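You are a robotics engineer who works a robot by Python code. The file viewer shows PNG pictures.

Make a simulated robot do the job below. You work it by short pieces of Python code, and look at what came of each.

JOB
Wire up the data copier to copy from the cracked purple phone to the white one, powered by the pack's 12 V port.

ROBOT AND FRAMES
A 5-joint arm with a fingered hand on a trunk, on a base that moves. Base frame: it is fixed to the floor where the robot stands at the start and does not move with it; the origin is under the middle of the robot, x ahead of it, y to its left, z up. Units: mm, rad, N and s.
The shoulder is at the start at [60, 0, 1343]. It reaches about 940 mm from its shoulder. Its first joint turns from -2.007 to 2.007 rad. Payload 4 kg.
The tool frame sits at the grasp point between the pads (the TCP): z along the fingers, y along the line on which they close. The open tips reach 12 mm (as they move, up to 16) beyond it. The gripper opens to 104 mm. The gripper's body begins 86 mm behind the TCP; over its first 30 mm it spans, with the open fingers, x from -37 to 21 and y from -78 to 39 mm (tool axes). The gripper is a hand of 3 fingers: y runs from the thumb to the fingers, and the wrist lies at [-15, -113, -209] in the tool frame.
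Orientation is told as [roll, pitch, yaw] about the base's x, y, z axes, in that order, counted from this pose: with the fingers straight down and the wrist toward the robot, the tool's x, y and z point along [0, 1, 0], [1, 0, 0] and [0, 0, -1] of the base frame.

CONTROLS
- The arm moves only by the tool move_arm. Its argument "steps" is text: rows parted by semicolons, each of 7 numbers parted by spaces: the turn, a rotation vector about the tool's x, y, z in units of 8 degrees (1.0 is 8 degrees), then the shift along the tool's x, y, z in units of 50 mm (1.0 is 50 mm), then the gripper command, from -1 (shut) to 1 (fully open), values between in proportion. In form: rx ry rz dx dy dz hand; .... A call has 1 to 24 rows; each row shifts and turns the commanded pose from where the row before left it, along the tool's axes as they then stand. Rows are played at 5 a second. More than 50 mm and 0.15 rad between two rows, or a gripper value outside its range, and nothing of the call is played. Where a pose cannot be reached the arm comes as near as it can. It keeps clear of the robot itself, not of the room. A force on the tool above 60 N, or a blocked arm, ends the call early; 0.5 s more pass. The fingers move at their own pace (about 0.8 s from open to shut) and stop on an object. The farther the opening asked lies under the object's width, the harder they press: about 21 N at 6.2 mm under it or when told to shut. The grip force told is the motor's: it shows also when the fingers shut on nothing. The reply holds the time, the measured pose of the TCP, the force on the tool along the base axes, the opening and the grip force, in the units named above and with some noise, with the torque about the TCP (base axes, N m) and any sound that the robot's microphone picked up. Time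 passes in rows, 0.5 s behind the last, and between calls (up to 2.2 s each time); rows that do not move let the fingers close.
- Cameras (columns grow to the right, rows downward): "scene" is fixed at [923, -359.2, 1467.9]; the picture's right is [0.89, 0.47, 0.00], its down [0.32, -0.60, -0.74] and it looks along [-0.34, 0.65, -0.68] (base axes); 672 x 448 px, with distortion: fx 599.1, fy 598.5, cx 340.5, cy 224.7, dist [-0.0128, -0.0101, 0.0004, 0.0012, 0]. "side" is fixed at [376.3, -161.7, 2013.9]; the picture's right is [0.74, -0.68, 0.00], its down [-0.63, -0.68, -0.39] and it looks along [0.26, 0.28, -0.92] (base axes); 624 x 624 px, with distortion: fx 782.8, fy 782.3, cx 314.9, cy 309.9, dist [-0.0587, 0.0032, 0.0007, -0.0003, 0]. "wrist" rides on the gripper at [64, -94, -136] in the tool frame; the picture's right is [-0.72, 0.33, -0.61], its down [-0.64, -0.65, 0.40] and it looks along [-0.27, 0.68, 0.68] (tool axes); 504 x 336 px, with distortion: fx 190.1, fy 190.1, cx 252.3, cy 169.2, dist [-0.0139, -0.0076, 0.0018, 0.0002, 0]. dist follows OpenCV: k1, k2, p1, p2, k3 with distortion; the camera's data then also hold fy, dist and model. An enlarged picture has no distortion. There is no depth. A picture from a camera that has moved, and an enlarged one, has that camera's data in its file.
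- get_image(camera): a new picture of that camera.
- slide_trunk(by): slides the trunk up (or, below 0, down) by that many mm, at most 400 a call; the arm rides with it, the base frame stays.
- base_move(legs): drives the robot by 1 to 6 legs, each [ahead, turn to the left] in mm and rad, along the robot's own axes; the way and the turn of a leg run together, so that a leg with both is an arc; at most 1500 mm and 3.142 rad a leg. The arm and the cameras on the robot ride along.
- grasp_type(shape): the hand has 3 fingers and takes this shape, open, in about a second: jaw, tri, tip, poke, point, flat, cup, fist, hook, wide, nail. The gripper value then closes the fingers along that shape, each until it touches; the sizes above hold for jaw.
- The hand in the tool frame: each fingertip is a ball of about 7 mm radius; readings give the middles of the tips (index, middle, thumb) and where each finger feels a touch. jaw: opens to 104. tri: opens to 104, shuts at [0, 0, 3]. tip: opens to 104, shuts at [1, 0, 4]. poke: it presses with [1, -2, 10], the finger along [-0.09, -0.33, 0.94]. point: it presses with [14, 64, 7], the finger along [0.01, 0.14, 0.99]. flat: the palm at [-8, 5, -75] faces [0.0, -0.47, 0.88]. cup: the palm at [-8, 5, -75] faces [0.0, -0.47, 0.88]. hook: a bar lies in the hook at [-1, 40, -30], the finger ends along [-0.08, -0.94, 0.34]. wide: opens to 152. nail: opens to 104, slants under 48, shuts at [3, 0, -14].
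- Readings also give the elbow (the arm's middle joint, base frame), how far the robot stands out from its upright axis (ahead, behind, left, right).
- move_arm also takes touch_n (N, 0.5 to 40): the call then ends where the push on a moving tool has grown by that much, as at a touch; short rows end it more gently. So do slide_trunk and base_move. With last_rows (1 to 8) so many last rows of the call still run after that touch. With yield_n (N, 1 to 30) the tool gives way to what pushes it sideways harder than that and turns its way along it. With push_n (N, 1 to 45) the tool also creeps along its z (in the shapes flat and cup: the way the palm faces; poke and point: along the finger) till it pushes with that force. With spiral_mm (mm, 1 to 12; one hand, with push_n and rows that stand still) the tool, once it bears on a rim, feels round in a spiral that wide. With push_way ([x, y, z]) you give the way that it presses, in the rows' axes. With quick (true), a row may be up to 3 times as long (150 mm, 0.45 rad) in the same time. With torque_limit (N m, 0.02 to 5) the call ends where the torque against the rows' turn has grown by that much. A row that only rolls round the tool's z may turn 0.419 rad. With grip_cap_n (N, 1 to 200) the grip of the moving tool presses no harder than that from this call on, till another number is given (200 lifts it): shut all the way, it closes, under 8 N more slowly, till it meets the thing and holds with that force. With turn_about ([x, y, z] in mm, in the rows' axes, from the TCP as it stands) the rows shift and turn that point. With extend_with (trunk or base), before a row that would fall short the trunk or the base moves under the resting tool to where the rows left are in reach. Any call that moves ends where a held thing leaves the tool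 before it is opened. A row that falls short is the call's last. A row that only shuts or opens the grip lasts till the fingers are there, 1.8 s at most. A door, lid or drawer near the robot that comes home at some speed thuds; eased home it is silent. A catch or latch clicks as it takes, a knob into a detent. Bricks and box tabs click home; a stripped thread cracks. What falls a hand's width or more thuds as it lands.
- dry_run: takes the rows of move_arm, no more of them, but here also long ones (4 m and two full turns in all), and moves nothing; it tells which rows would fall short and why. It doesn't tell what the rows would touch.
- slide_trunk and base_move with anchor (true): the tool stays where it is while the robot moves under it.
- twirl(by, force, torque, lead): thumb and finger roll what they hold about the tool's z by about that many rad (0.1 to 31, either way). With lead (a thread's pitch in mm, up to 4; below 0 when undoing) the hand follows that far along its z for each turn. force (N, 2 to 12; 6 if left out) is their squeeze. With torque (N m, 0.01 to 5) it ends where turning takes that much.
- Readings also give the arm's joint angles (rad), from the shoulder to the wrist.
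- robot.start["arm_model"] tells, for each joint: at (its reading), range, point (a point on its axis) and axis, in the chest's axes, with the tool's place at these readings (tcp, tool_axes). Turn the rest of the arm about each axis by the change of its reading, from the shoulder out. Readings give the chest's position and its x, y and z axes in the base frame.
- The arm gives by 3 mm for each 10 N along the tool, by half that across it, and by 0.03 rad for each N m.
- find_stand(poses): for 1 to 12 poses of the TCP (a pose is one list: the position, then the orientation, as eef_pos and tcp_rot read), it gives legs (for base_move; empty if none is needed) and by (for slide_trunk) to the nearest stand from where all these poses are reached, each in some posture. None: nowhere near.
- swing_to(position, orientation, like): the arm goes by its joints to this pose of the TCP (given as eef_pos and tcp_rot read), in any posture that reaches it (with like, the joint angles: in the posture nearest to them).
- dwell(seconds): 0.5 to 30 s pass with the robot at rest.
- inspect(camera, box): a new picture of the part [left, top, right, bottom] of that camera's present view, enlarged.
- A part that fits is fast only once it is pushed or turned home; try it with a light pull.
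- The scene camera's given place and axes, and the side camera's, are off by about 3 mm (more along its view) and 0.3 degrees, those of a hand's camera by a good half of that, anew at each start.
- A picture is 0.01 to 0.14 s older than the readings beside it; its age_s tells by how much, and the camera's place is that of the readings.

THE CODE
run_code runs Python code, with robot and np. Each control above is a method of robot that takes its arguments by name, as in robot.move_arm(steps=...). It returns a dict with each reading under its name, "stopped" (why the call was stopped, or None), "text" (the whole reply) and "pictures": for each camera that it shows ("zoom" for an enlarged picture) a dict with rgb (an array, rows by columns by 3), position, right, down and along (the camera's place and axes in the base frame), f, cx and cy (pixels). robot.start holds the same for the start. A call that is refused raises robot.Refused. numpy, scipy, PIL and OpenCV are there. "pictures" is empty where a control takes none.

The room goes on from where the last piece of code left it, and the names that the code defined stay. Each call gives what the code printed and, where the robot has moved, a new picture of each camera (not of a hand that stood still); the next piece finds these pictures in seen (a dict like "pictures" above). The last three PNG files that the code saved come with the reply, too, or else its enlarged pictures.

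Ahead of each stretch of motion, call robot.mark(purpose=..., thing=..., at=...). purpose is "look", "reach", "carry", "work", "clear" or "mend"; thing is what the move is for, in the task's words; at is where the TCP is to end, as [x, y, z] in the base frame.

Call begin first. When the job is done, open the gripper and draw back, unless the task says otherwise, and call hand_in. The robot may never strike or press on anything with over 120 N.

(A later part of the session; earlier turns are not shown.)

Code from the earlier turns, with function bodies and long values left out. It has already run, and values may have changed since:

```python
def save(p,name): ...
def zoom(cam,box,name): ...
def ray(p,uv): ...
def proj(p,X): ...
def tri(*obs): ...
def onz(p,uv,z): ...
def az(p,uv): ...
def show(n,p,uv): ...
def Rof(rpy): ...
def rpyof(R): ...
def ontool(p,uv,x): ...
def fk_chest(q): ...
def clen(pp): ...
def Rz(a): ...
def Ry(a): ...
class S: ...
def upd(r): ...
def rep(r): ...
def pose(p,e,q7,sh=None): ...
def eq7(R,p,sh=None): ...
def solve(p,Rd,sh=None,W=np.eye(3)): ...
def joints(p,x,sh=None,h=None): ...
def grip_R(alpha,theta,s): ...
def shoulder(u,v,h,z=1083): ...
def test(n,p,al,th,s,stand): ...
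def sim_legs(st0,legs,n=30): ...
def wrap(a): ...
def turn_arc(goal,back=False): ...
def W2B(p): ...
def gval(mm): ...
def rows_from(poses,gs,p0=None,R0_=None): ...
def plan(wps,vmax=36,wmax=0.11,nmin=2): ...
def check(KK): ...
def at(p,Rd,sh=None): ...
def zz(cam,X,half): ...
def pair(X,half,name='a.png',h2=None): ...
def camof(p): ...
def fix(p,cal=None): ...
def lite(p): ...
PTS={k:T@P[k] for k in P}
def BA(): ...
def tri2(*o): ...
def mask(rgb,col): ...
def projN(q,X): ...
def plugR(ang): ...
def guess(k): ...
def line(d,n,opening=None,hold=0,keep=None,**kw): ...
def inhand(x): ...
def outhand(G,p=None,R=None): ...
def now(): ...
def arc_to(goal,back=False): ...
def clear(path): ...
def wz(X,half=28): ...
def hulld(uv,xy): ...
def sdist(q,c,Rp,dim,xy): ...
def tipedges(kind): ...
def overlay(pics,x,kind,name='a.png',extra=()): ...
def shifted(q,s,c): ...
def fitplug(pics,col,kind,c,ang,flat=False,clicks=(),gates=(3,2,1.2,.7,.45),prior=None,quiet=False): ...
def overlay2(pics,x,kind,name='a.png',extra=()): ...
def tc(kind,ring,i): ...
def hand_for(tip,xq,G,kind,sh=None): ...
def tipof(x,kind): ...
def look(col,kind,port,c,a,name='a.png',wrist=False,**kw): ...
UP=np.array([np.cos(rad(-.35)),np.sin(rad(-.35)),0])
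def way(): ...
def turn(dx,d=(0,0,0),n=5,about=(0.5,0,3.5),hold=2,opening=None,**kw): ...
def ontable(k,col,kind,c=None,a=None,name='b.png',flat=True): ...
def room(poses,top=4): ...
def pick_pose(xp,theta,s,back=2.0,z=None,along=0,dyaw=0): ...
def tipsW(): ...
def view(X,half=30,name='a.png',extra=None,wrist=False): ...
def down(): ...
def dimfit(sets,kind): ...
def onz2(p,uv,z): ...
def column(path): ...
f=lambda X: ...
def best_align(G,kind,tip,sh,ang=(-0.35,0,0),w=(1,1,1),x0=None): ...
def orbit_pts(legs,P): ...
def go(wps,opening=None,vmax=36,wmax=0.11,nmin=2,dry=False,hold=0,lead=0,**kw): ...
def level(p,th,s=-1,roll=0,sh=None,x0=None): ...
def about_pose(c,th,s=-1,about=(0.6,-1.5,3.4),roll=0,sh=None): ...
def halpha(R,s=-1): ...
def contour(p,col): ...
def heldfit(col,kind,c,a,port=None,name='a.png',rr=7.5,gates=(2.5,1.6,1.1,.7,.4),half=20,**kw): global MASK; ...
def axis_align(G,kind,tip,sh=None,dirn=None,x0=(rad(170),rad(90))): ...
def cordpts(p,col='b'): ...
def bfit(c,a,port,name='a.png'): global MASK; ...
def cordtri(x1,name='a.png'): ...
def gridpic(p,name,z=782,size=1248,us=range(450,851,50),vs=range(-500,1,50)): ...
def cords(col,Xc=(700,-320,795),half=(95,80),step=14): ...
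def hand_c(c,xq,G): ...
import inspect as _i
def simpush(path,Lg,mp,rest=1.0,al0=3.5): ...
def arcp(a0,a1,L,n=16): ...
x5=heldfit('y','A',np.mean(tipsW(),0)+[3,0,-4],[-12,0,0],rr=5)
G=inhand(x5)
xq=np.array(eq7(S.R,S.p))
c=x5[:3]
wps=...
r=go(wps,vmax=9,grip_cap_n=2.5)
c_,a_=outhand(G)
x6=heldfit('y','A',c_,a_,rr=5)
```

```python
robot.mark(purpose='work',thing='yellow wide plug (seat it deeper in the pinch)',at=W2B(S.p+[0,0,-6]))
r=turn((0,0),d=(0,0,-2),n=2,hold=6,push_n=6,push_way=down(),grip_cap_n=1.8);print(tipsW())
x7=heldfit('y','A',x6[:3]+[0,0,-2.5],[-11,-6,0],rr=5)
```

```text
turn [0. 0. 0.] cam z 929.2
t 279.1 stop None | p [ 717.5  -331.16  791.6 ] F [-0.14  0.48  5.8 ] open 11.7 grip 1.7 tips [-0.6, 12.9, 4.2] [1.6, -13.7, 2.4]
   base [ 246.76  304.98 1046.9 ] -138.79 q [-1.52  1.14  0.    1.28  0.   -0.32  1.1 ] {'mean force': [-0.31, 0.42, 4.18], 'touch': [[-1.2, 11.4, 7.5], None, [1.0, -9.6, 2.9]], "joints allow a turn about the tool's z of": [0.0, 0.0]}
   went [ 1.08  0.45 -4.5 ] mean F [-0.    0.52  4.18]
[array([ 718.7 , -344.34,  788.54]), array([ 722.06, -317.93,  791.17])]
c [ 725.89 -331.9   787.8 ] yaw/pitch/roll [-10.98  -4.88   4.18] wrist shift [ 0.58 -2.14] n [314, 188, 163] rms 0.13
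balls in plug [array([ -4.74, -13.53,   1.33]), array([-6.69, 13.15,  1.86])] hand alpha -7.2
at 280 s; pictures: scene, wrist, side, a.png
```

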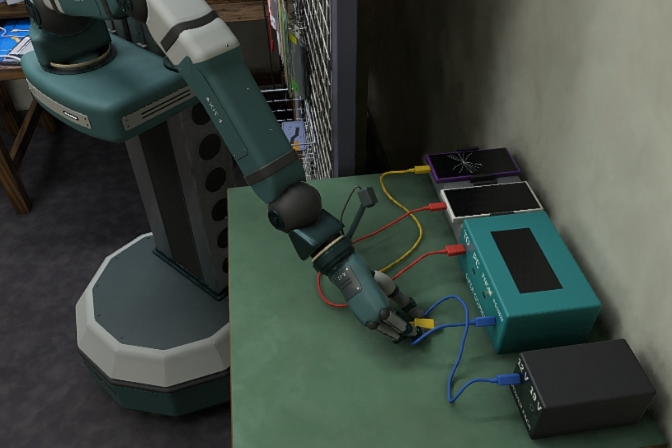

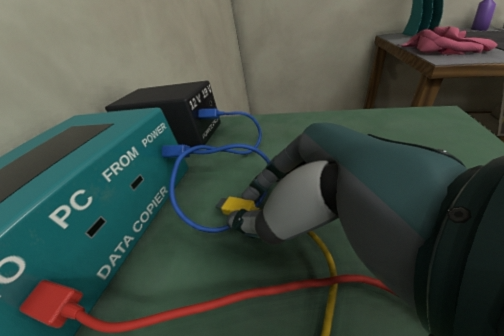

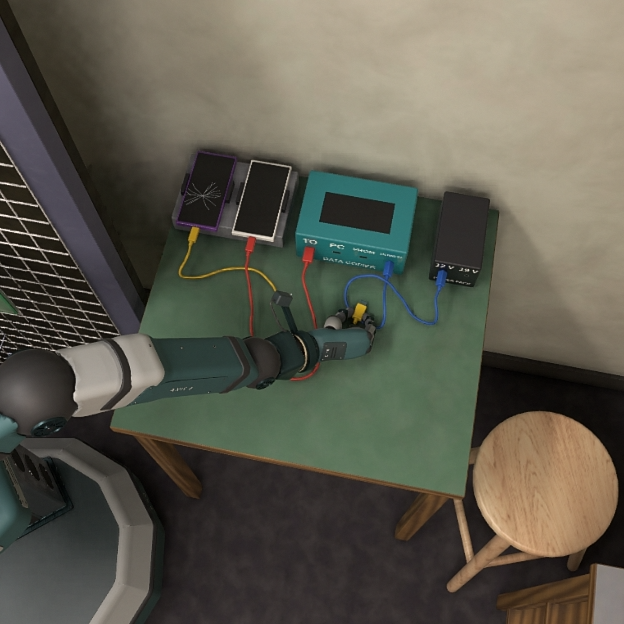

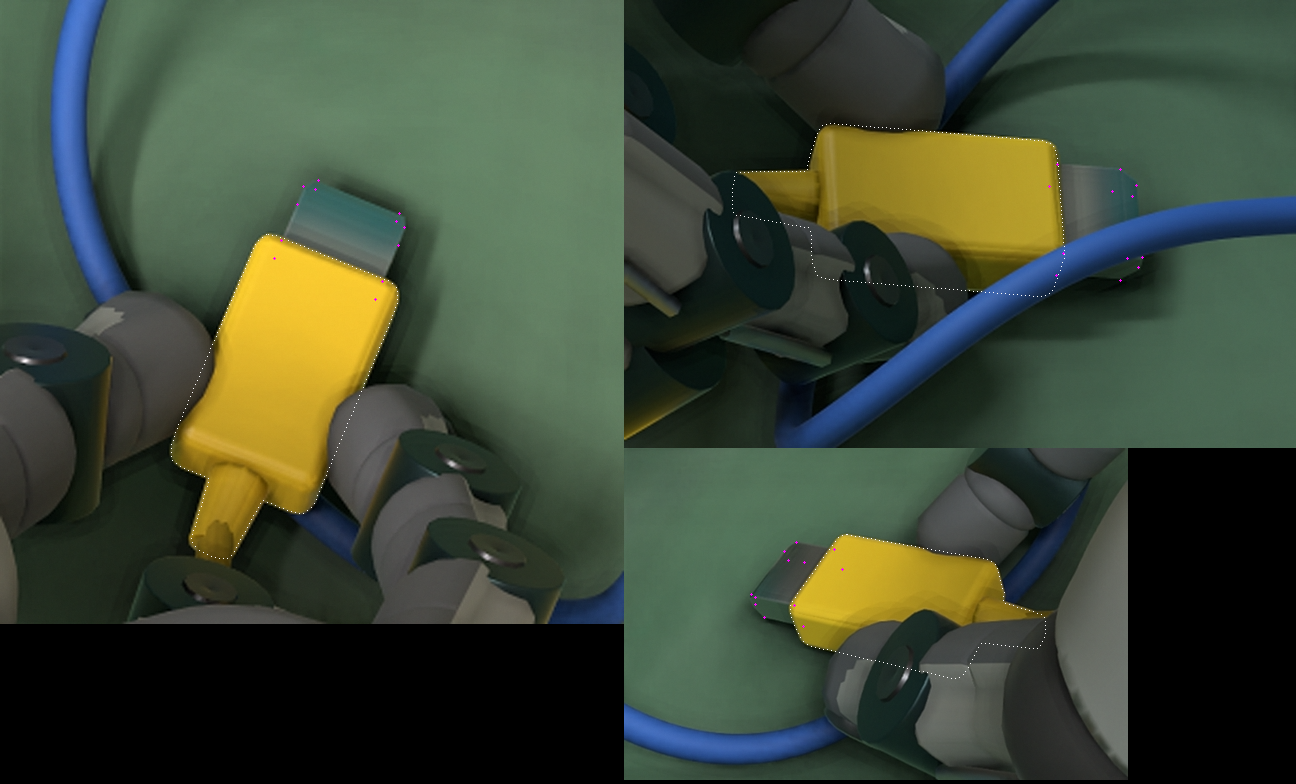

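```python
robot.mark(purpose='carry',thing='yellow wide plug',at=W2B(S.p+[8,6,58]))
r=turn((0,0),d=(0,0,0.5),n=1,hold=3,grip_cap_n=16);print(tipsW())
G=inhand(x7);xq=np.array(eq7(S.R,S.p));p0=S.p.copy()
r=go([(p0+[0,1,18],xq),(p0+[8,6,58],xq+[0,-0.05])],vmax=16,grip_cap_n=16)
c_,a_=outhand(G);print(c_,a_,tipsW())
view(c_+[25,0,-10],45,'b.png',wrist=True)
x8=heldfit('y','A',c_,a_,rr=5)
```

```text
turn [0. 0. 0.] cam z 926.9
t 280.6 stop None | p [ 717.03 -329.95  791.1 ] F [-1.3   2.45  4.  ] open 10.2 grip 15.8 tips [5.8, 11.3, 3.6] [2.0, -13.0, 3.2]
   base [ 246.84  304.92 1046.9 ] -138.78 q [-1.52  1.14  0.    1.28  0.   -0.32  1.1 ] {'mean force': [-1.7, 1.31, 4.13], 'touch': [[5.4, 8.8, 4.1], None, [2.0, -8.5, 2.7]], "joints allow a turn about the tool's z of": [0.0, 0.0]}
   went [-0.47  1.22 -0.5 ] mean F [-0.59  2.06  4.13]
[array([ 722.08, -341.95,  793.3 ]), array([ 722.35, -317.51,  790.48])]
rows 6 qmin [-1.53  1.01  1.29 -0.31  1.05] qmax [-1.52  1.12  1.33 -0.24  1.1 ] Dmax 599 ok
t 282.3 stop None | p [ 724.   -326.39  845.3 ] F [ 0.96 -0.21  0.3 ] open 8.1 grip 7.3 tips [1.1, 12.7, 5.9] [-0.8, -13.1, 2.6]
   base [ 246.61  304.1  1047.7 ] -138.79 q [-1.53  1.02  0.    1.33  0.   -0.24  1.05] {'touch': [[0.2, 8.9, 4.9], None, [-1.7, -8.1, 2.7]], "joints allow a turn about the tool's z of": [0.0, 0.0]}
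   miss [-1.03 -2.44 -3.8 ] [ 0.21  0.09 -0.2 ]
[ 732.8  -328.11  841.73] [np.float64(-9.178455499898574), np.float64(-6.659769078784816), np.float64(2.495235579194501)] [array([ 727.96, -339.59,  842.6 ]), array([ 726.55, -313.55,  842.52])]
c [ 732.87 -327.01  841.34] yaw/pitch/roll [-1.51 -6.76 -3.86] wrist shift [ 0.96 -1.05] n [311, 196, 166] rms 0.15
balls in plug [array([ -4.69, -12.73,  -0.14]), array([-6.77, 13.23,  1.28])] hand alpha -5.1
at 282 s; pictures: scene, wrist, side, b.png, a.png
```

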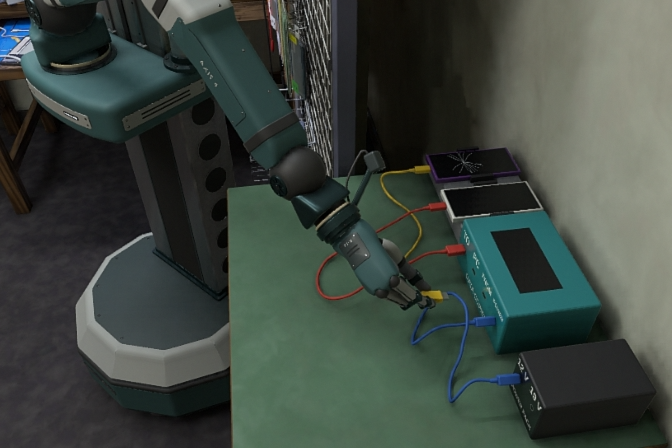

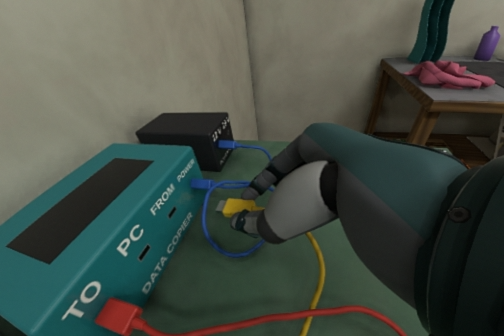

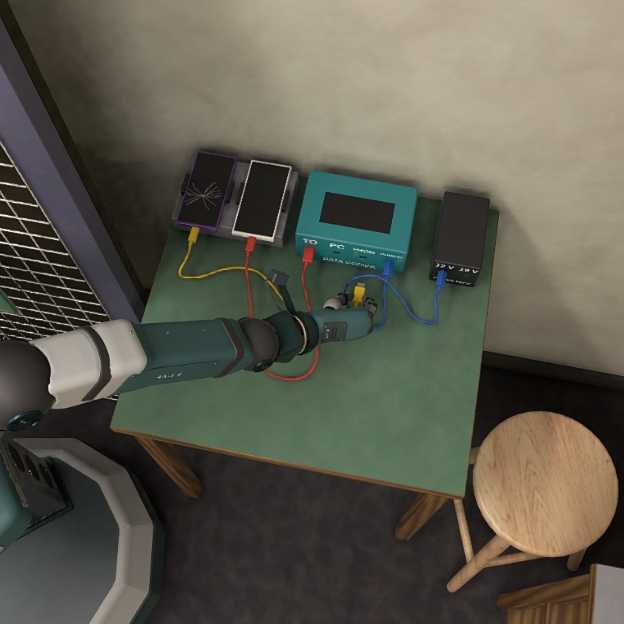

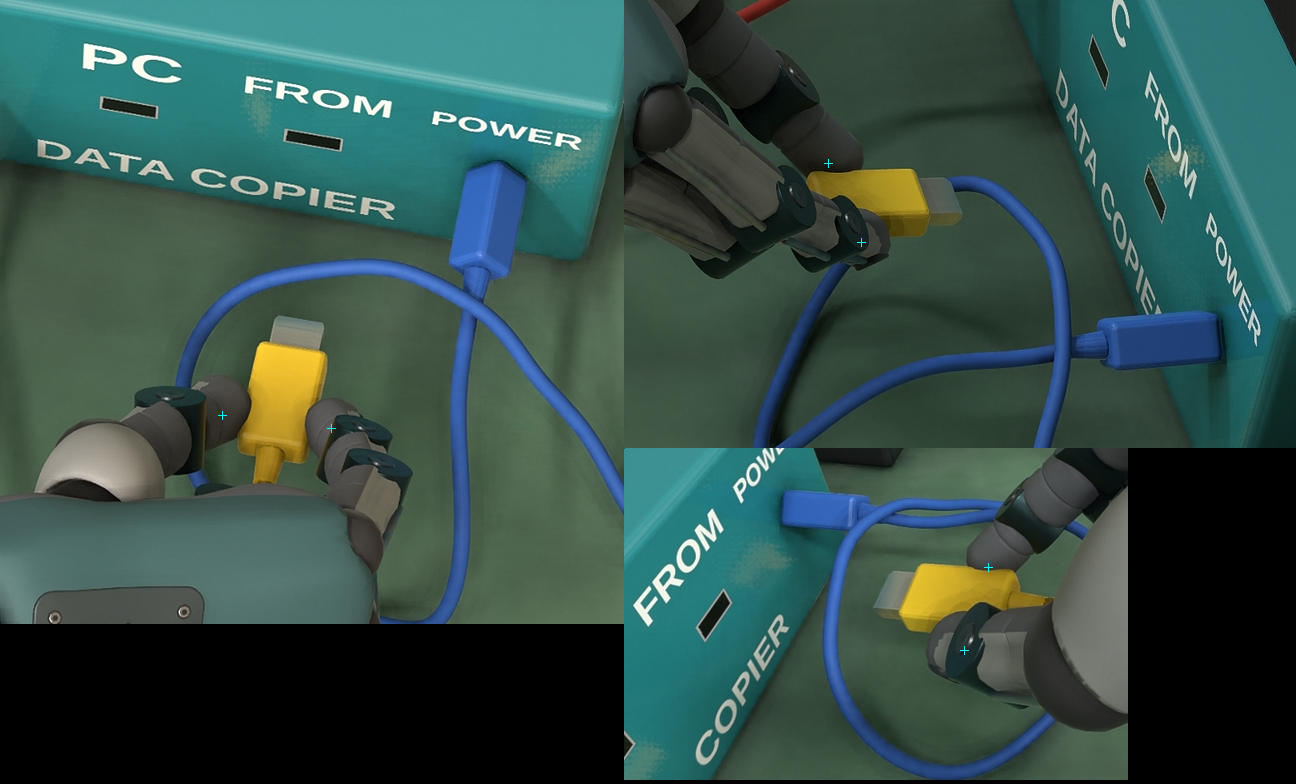

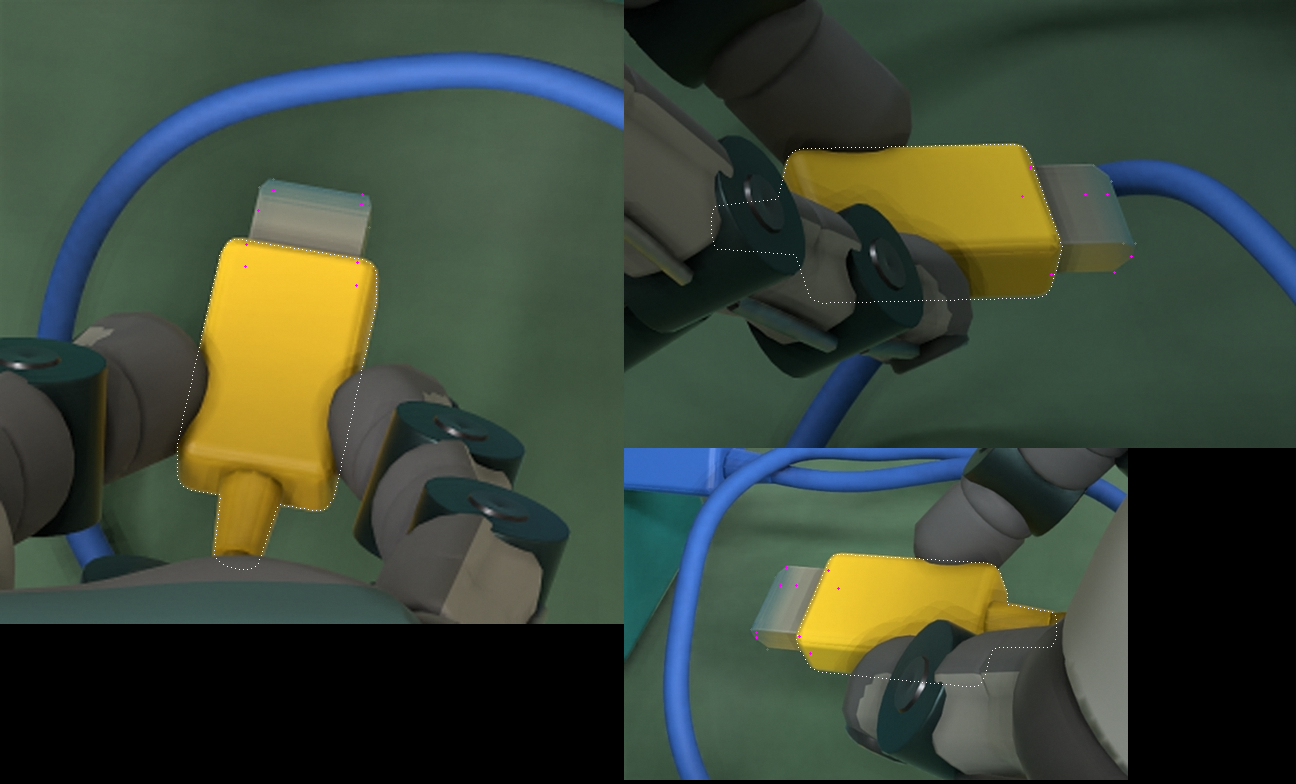

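```python
G=inhand(x8);print(PTS,UP)
tipP=PTS['FROM']-UP*4
pF,xF,RF,err=best_align(G,'A',tipP,S.sh);print(pF,xF,err,outhand(G,pF,RF),joints(pF,xF))
pH,RH=hand_for(tipP+[-3,0,19],xF,G,'A')
pM,RM=hand_for([778,-325,849],(xF+np.array(eq7(S.R,S.p)))/2,G,'A')
wps=[(pM,(xF+np.array(eq7(S.R,S.p)))/2),(pH,xF),(pF,xF)]
go(wps,vmax=14,dry=True)
pI,RI=hand_for(PTS['FROM']+UP*9.3,xF,G,'A');room([(pI,RI)],6);print(joints(pI,xF))
```

```text
{'TO': array([ 811.43, -230.39,  825.76]), 'PC': array([ 811.13, -276.43,  825.75]), 'FROM': array([ 810.91, -322.45,  825.77]), 'POWER': array([ 810.59, -368.44,  825.76]), 'scrTL': array([ 901.62, -240.01,  866.19]), 'scrTR': array([ 900.85, -360.01,  866.2 ]), 'scrBL': array([ 841.87, -239.74,  866.17]), 'scrBR': array([ 840.93, -359.52,  866.21]), 'purple': array([812.62, -29.19, 825.78]), 'white': array([ 812.13, -129.29,  825.8 ]), 'crack': array([873.68, -25.87, 831.27]), '12V': array([ 810.01, -459.45,  825.78]), '19V': array([ 809.73, -499.44,  825.85]), 'b1tip': array([654.66, -31.96, 787.09]), 'b1boot': array([680.99, -69.79, 786.82]), 'b2tip': array([580.61, -79.58, 786.92]), 'b2boot': array([ 602.01, -120.09,  786.38]), 'yCtip': array([ 777.34, -404.87,  784.99]), 'yCboot': array([ 777.42, -361.29,  786.08]), 'yAtip': array([ 688.5 , -408.87,  785.1 ]), 'yAboot': array([ 683.88, -362.93,  786.46]), 'rCtip': array([ 581.04, -252.87,  784.55]), 'rCboot': array([ 564.98, -292.81,  784.47]), 'rAtip': array([ 665.3 , -284.76,  785.46]), 'rAboot': array([ 648.  , -327.2 ,  784.99])} [ 1.   -0.01  0.  ]
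[ 774.44 -321.    829.07] [2.08 1.18] [-0.64  0.72 -1.77] (array([ 783.68, -321.56,  826.06]), [np.float64(-2.1241235075772904), np.float64(-0.709362416920609), np.float64(-0.6599083179590777)]) {'q': array([-1.58,  1.15,  1.16, -0.22,  1.18]), 'D': 621, 'rho': np.float64(-48.3), 'W': array([ 609., -193.,  943.])}
rows 7 qmin [-1.58  1.02  1.16 -0.23  1.06] qmax [-1.53  1.15  1.32 -0.21  1.18] Dmax 621 ok
7 every row is in reach
fingertips at the last pose, as now bent (base frame): [[824.0, 193.0, 828.0], [767.0, 176.0, 858.0], [808.0, 215.0, 828.0]]
   room [(22.7, ('thumb', 'copier')), (26.6, ('idx', 'copier')), (35.4, ('thIP', 'copier')), (37.8, ('idx', 'table'))]
   room [(9.6, ('thumb', 'copier')), (13.1, ('idx', 'copier')), (22.5, ('thIP', 'copier')), (37.8, ('idx', 'table')), (38.8, ('thumb', 'table')), (43.4, ('midDIP', 'copier'))]
{'q': array([-1.59,  1.17,  1.1 , -0.19,  1.18]), 'D': 631, 'rho': np.float64(-47.6), 'W': array([ 621., -195.,  943.])}
at 282 s; pictures: scene, wrist, side
```

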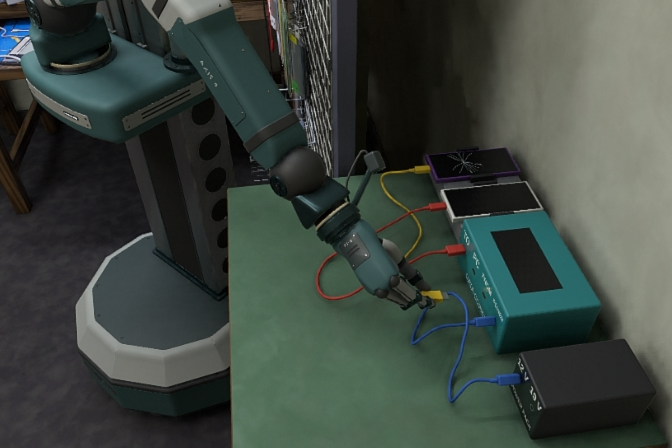

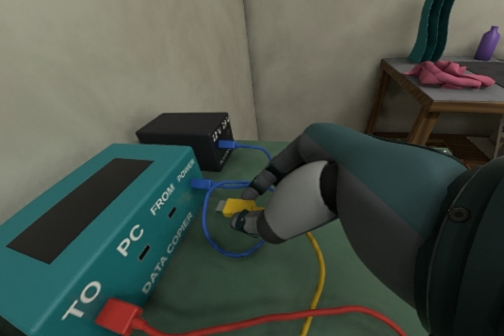

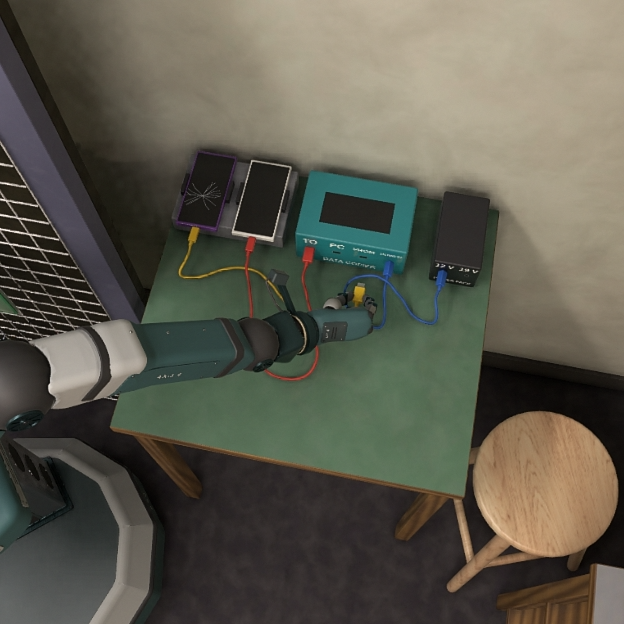

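```python
robot.mark(purpose='carry',thing='yellow wide plug to the FROM port',at=W2B(pF))
r=go(wps,vmax=12,touch_n=6)
c_,a_=outhand(G);print(c_,a_,tipsW())
view(c_+[5,0,-5],45,'b.png',wrist=True)
x9=heldfit('y','A',c_,a_,port='FROM',rr=5)
```

```text
rows 8 qmin [-1.58  1.02  1.16 -0.23  1.06] qmax [-1.53  1.15  1.32 -0.21  1.18] Dmax 621 ok
t 285.5 stop None | p [ 775.79 -319.82  830.9 ] F [0.53 0.72 0.8 ] open 11.6 grip 7.3 tips [1.5, 12.3, 4.3] [-2.1, -13.7, 2.6]
   base [ 246.53  304.16 1047.7 ] -138.79 q [-1.58  1.14  0.    1.16  0.   -0.23  1.18] {'touch': [[0.6, 9.9, 3.9], None, [-0.9, -7.1, 3.4]], "joints allow a turn about the tool's z of": [0.0, 0.0]}
   miss [1.35 1.18 1.83] [ 0.03 -0.02  0.03]
[ 785.03 -320.38  827.89] [np.float64(-2.09163989671499), np.float64(-0.6938314077801152), np.float64(-0.6302721597441868)] [array([ 778.86, -332.46,  829.22]), array([ 778.06, -306.2 ,  828.07])]
c [ 784.22 -319.64  825.8 ] yaw/pitch/roll [ 0.86 -1.39 -0.4 ] wrist shift [ 1.46 -0.93] n [330, 145, 172] rms 0.15
balls in plug [array([ -5.63, -12.76,   3.19]), array([-6.  , 13.52,  2.22])] hand alpha -5.9
tip - port [-3.45  3.16 -0.53]
at 285 s; pictures: scene, wrist, side, b.png, a.png
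```

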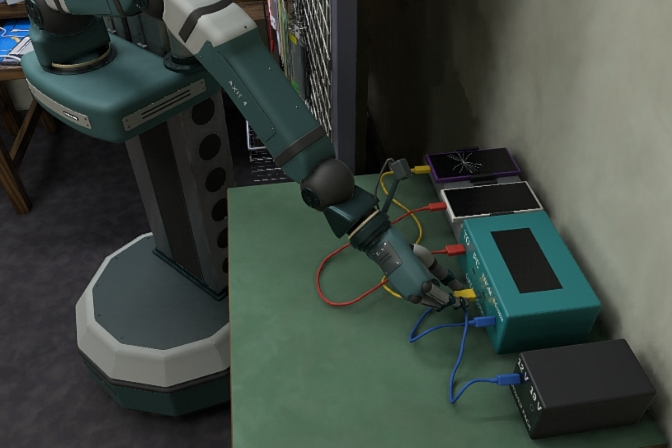

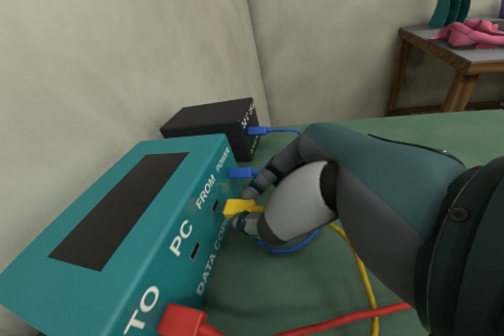

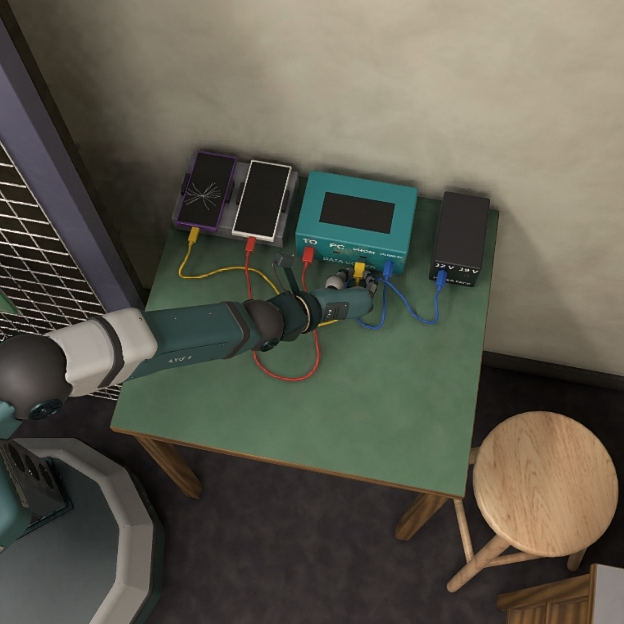

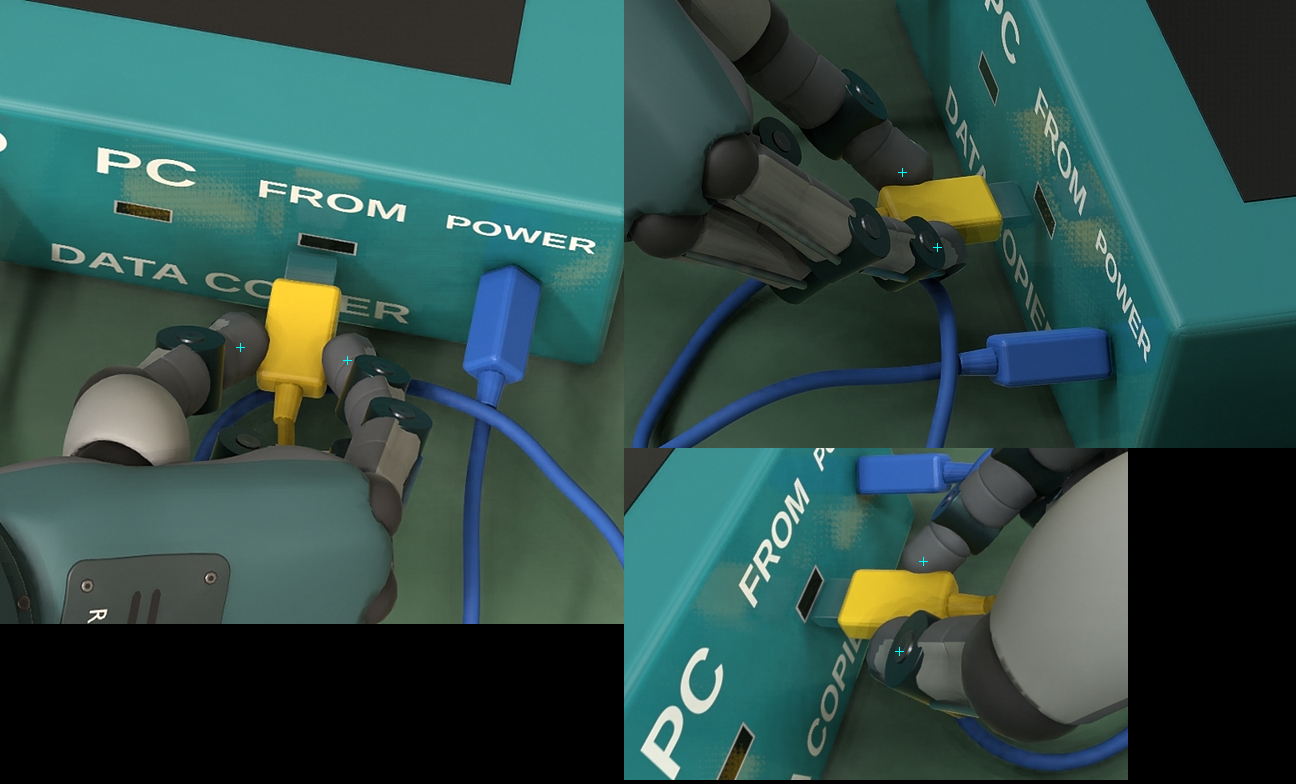

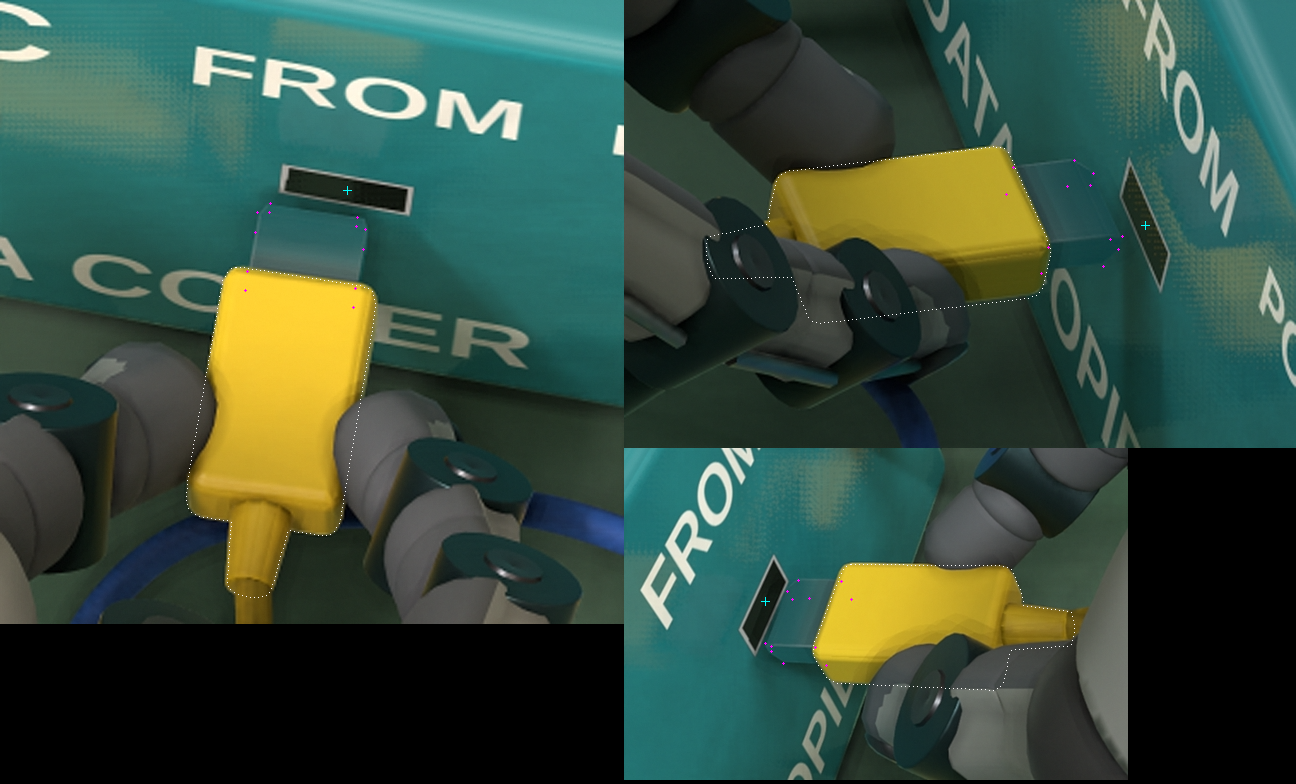

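```python
G=inhand(x9);d=np.array([1.0,-3.15,0.5])
robot.mark(purpose='carry',thing='yellow wide plug to the FROM port',at=W2B(S.p+d))
r=line(d,2,hold=1,touch_n=4)
c_,a_=outhand(G)
x10=heldfit('y','A',c_,a_,port='FROM',rr=5)
```

```text
t 286.3 stop None | p [ 776.8  -323.17  830.1 ] F [-0.52 -0.36 -0.8 ] open 11.6 grip 7.0 tips [1.5, 12.3, 4.3] [-2.1, -13.7, 2.6]
   base [ 246.59  304.24 1047.7 ] -138.78 q [-1.58  1.15  0.    1.14  0.   -0.21  1.18] {'touch': [[0.7, 8.9, 3.8], None, [-0.6, -8.4, 3.4]], "joints allow a turn about the tool's z of": [0.0, 0.0]}
   went [ 1.01 -3.35 -0.8 ]
c [ 785.64 -323.44  825.8 ] yaw/pitch/roll [ 0.61 -1.3   0.13] wrist shift [ 1.36 -1.54] n [323, 148, 183] rms 0.13
balls in plug [array([ -5.97, -12.31,   2.52]), array([-6.43, 13.97,  1.3 ])] hand alpha -6.0
tip - port [-2.03 -0.74 -0.5 ]
at 286 s; pictures: scene, wrist, side, a.png
```

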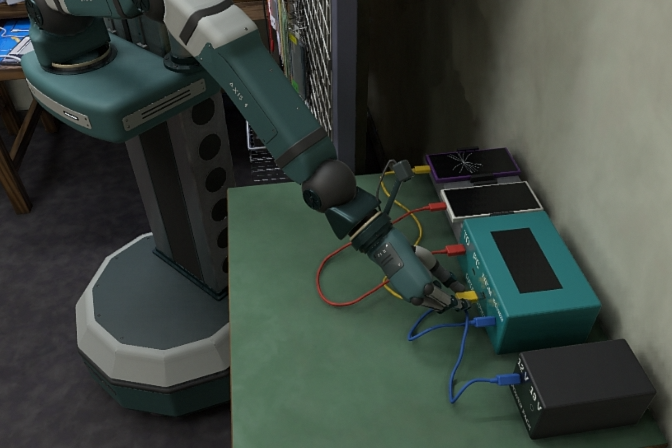

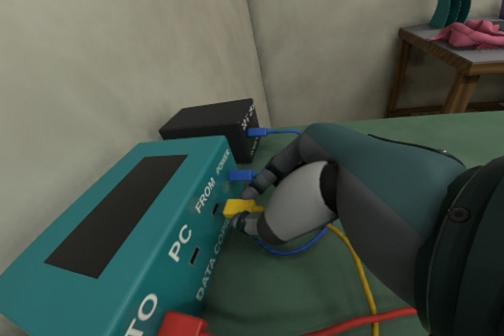

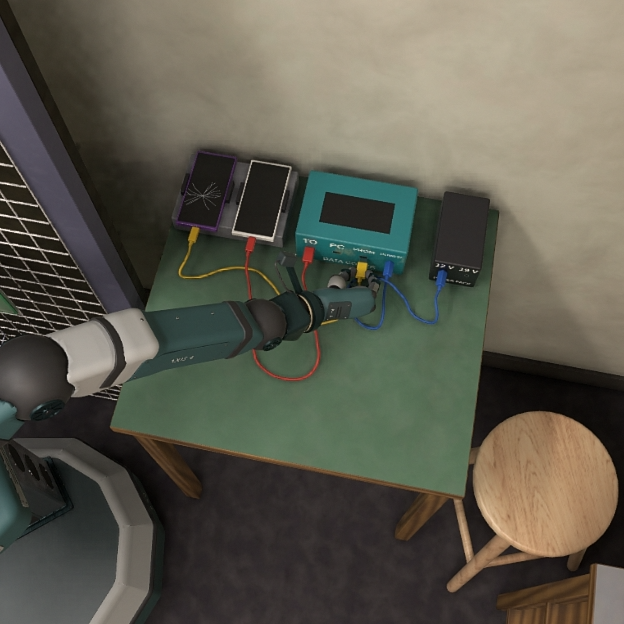

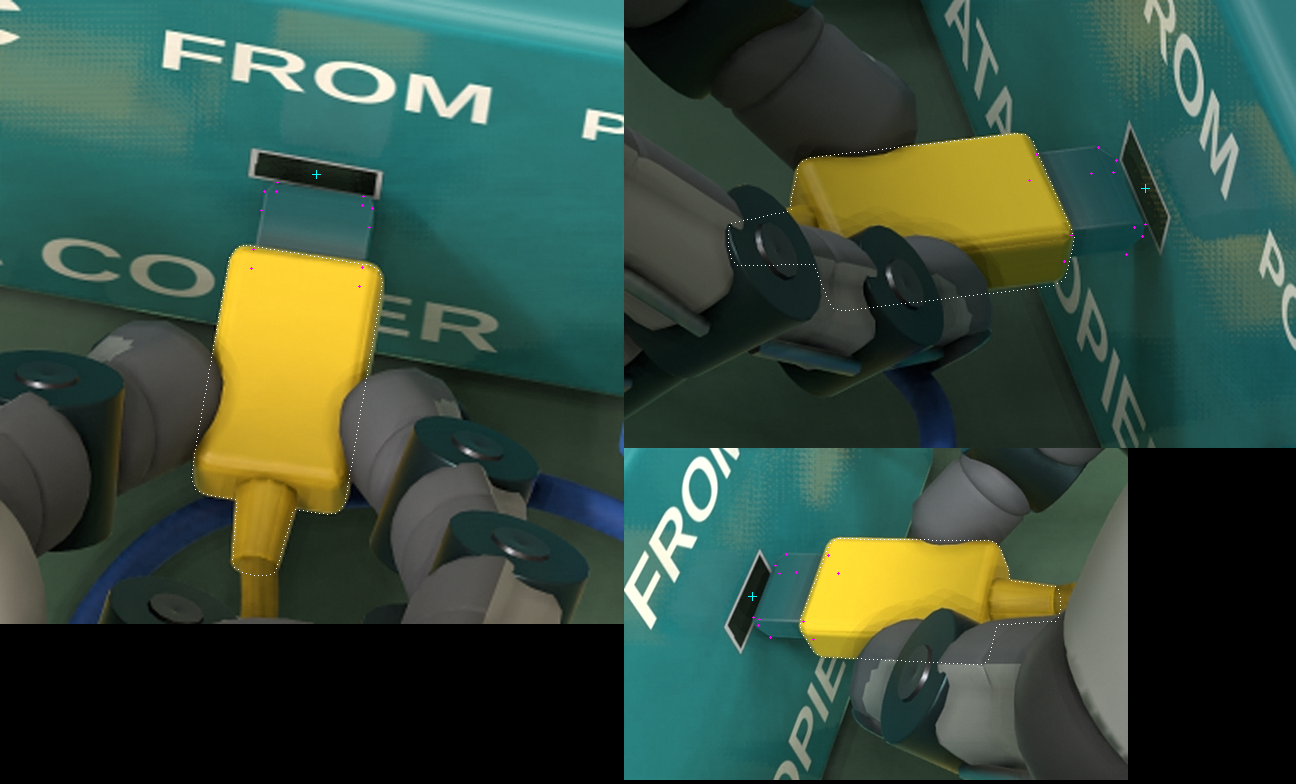

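```python
G=inhand(x10);p0=S.p.copy();x0=np.array(eq7(S.R,S.p));Rs=pose(S.p,*x0)[0]
ds=[[1.3,0.55,0.6],[3.2,0.6,0.75],[5.1,0.55,0.75],[7.2,0.5,0.75]]
poses=[(p0+d,pose(p0+d,*x0)[0]) for d in map(np.array,ds)];poses+=[poses[-1]]
robot.mark(purpose='work',thing='yellow wide plug into FROM',at=W2B(p0+[11.3,0.5,0.5]))
r=robot.move_arm(steps=rows_from(poses,[S.g]*len(poses),p0,Rs),touch_n=4);rep(r);print(S.p-p0)
c_,a_=outhand(G)
x11=heldfit('y','A',c_,a_,port='FROM',rr=5)
```

```text
t 287.8 stop None | p [ 782.31 -322.27  830.1 ] F [-3.1  -0.33  0.1 ] open 9.2 grip 15.3 tips [1.5, 12.3, 4.3] [-2.1, -12.7, 2.0]
   base [ 246.17  304.17 1047.7 ] -138.8 q [-1.58  1.16  0.    1.12  0.   -0.2   1.18] {'touch': [[0.9, 9.7, 4.2], None, [-0.7, -7.6, 3.0]], "joints allow a turn about the tool's z of": [0.0, 0.0]}
[5.51 0.91 0.  ]
c [ 790.21 -323.23  826.06] yaw/pitch/roll [ 1.89 -2.91 -1.01] wrist shift [ 1.09 -1.29] n [322, 138, 179] rms 0.15
balls in plug [array([ -5.26, -11.52,   1.84]), array([-5.89, 13.83,  1.53])] hand alpha -5.6
tip - port [ 2.51 -0.02 -0.88]
at 288 s; pictures: scene, wrist, side, a.png
```

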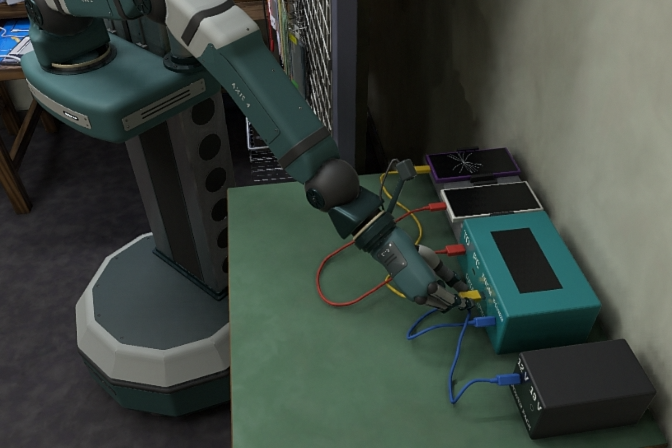

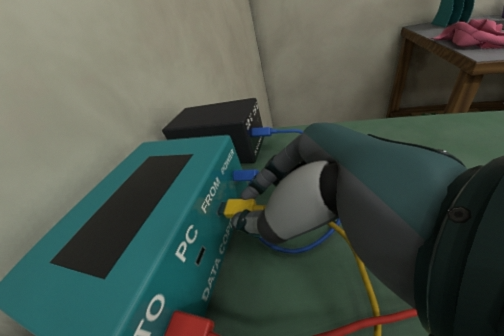

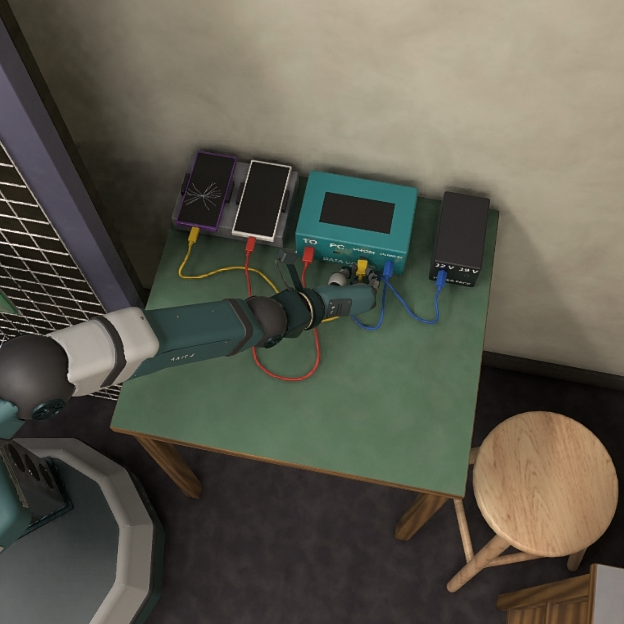

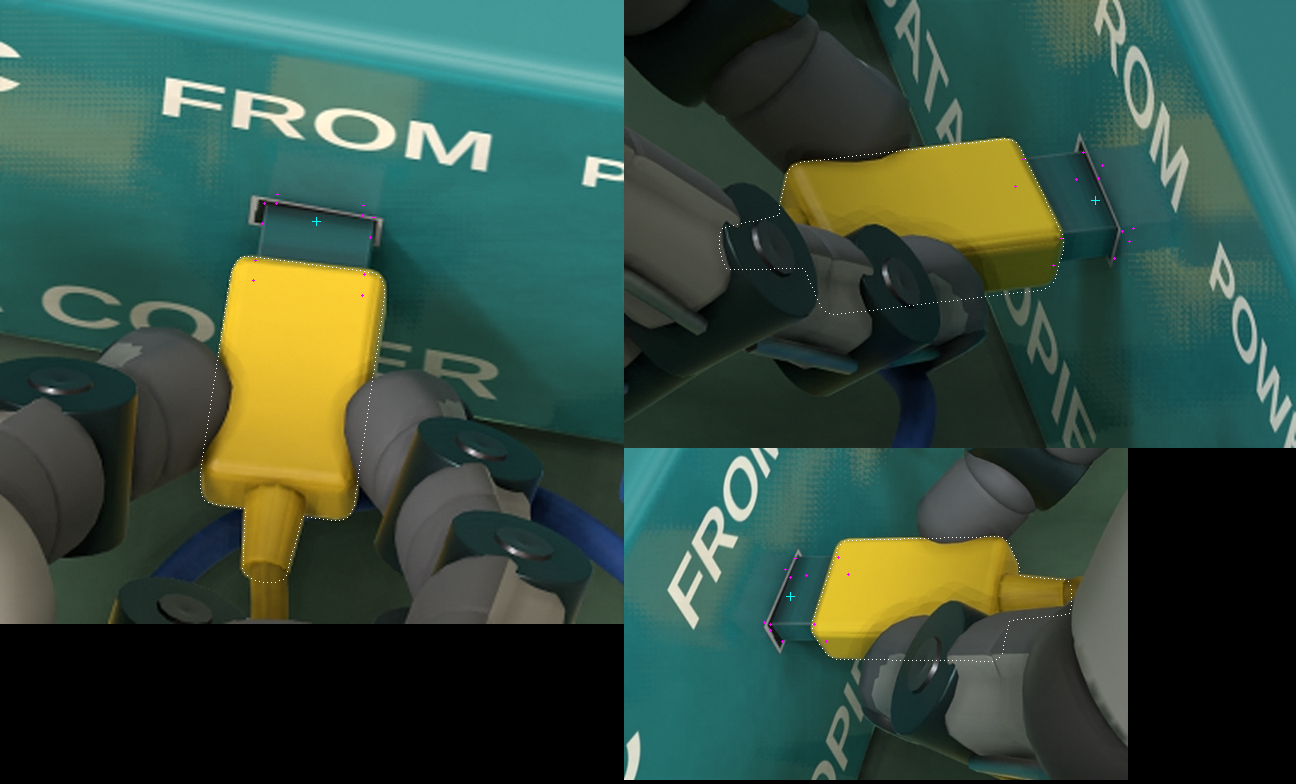

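```python
G=inhand(x11)
robot.mark(purpose='work',thing='yellow wide plug into FROM',at=W2B(S.p+[6.8,1,-0.6]))
r=turn((0,0),d=(0,1.0,-0.6),n=2,hold=10,push_n=21,push_way=way(),grip_cap_n=200)
c_,a_=outhand(G)
x12=heldfit('y','A',[796.5,-322.4,825.8],[0,0,0],port='FROM',rr=5)
```

```text
turn [ 0.   -0.    0.05] cam z 963.5
t 290.5 stop None | p [ 790.1  -324.16  832.1 ] F [-19.93   0.77   2.3 ] open 7.6 grip 21.1 tips [0.2, 14.1, 5.2] [-7.1, -10.5, 1.5]
   base [ 243.97  303.56 1046.6 ] -138.8 q [-1.59  1.18  0.    1.07  0.   -0.16  1.19] {'mean force': [-14.18, -9.8, 1.13], 'touch': [[-0.6, 9.5, 3.9], None, [-6.3, -5.6, 2.5]], "joints allow a turn about the tool's z of": [0.0, 0.0]}
   went [ 7.8  -1.89  2.  ] mean F [-17.23   0.52   1.13]
c [ 792.74 -324.51  826.27] yaw/pitch/roll [  2.42   7.08 -19.39] wrist shift [ 0.51 -0.19] n [117, 97, 95] rms 0.14
balls in plug [array([  0.08, -13.97,  -2.39]), array([-4.15, 10.81,  3.96])] hand alpha -5.3
tip - port [ 4.88 -1.08  3.36]
at 290 s; pictures: scene, wrist, side, a.png
```

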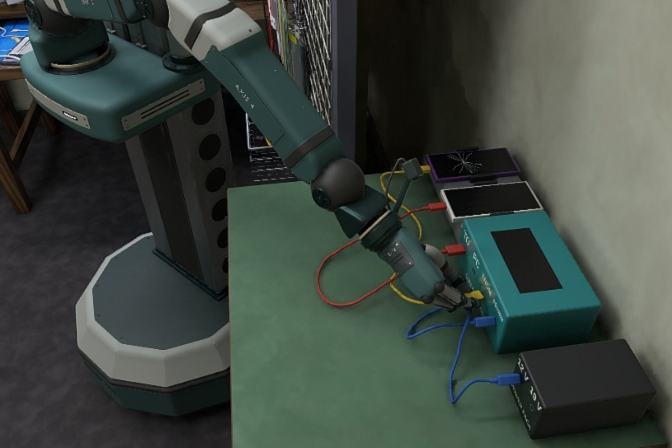

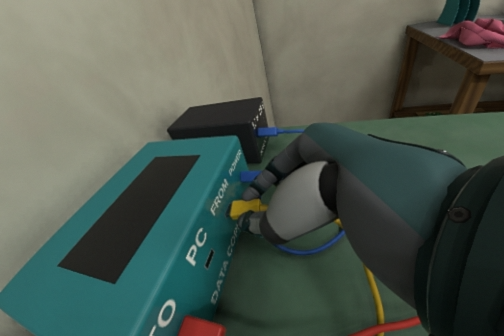

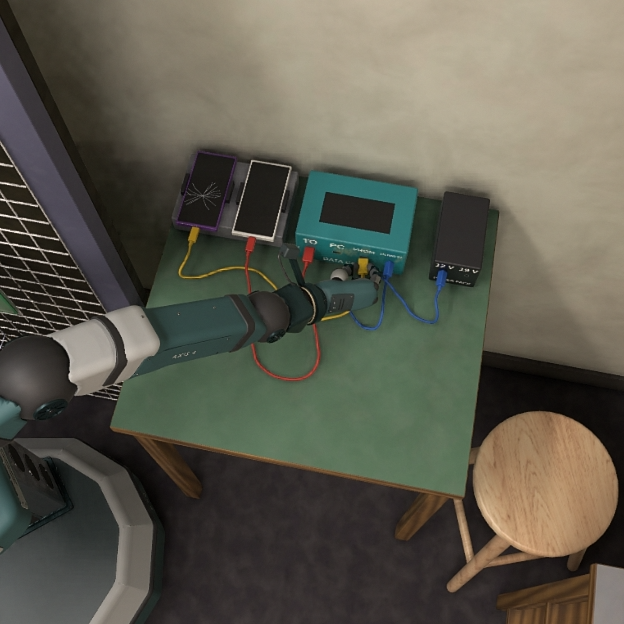

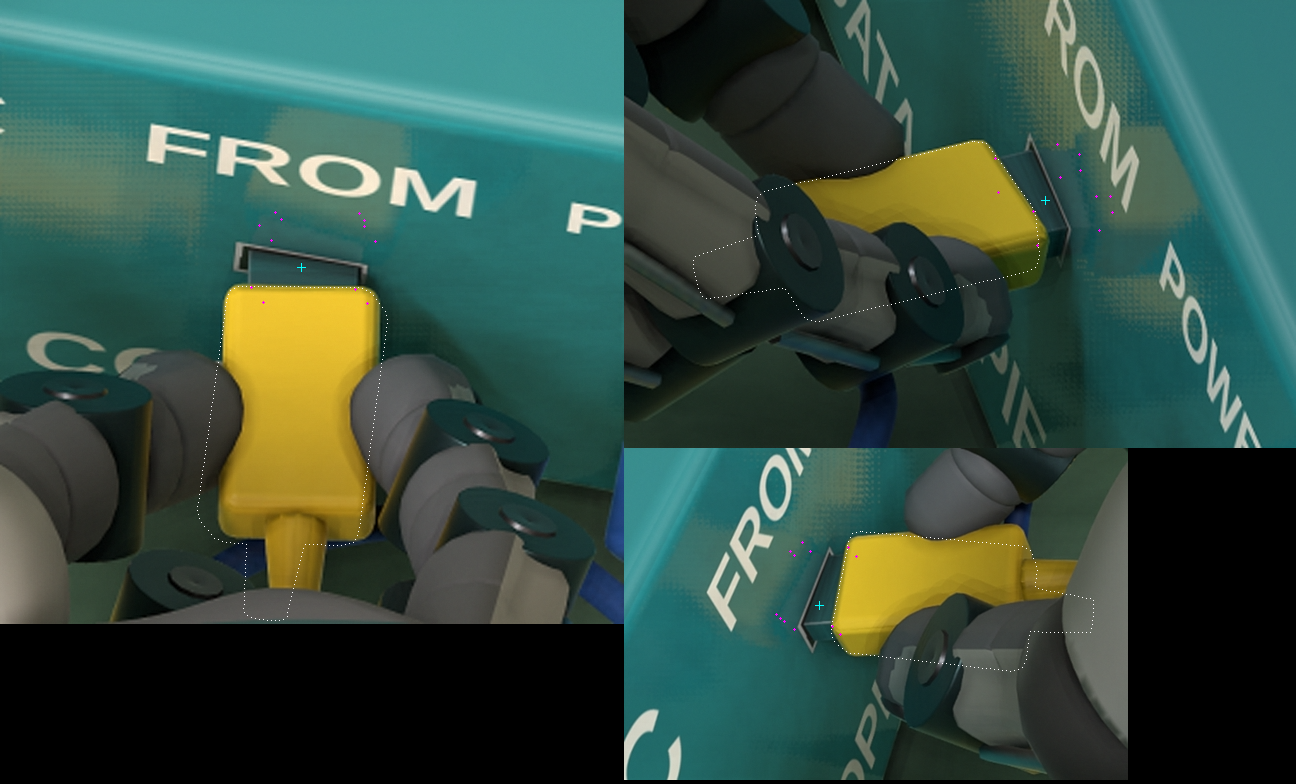

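```python
x12=heldfit('y','A',[792.3,-325.2,826.3],[8,-2,0],port='FROM',rr=6,prior=lambda x:np.array([x[5]*0.15]))
```

```text
c [ 793.46 -325.1   825.78] yaw/pitch/roll [ 8.2  -1.99 -3.15] wrist shift [ 0.75 -1.2 ] n [294, 92, 134] rms 0.11
balls in plug [array([ -2.35, -13.32,   2.05]), array([-3.59, 12.54,  0.69])] hand alpha -5.3
tip - port [ 5.55  0.66 -0.8 ]
at 290 s; pictures: a.png
```

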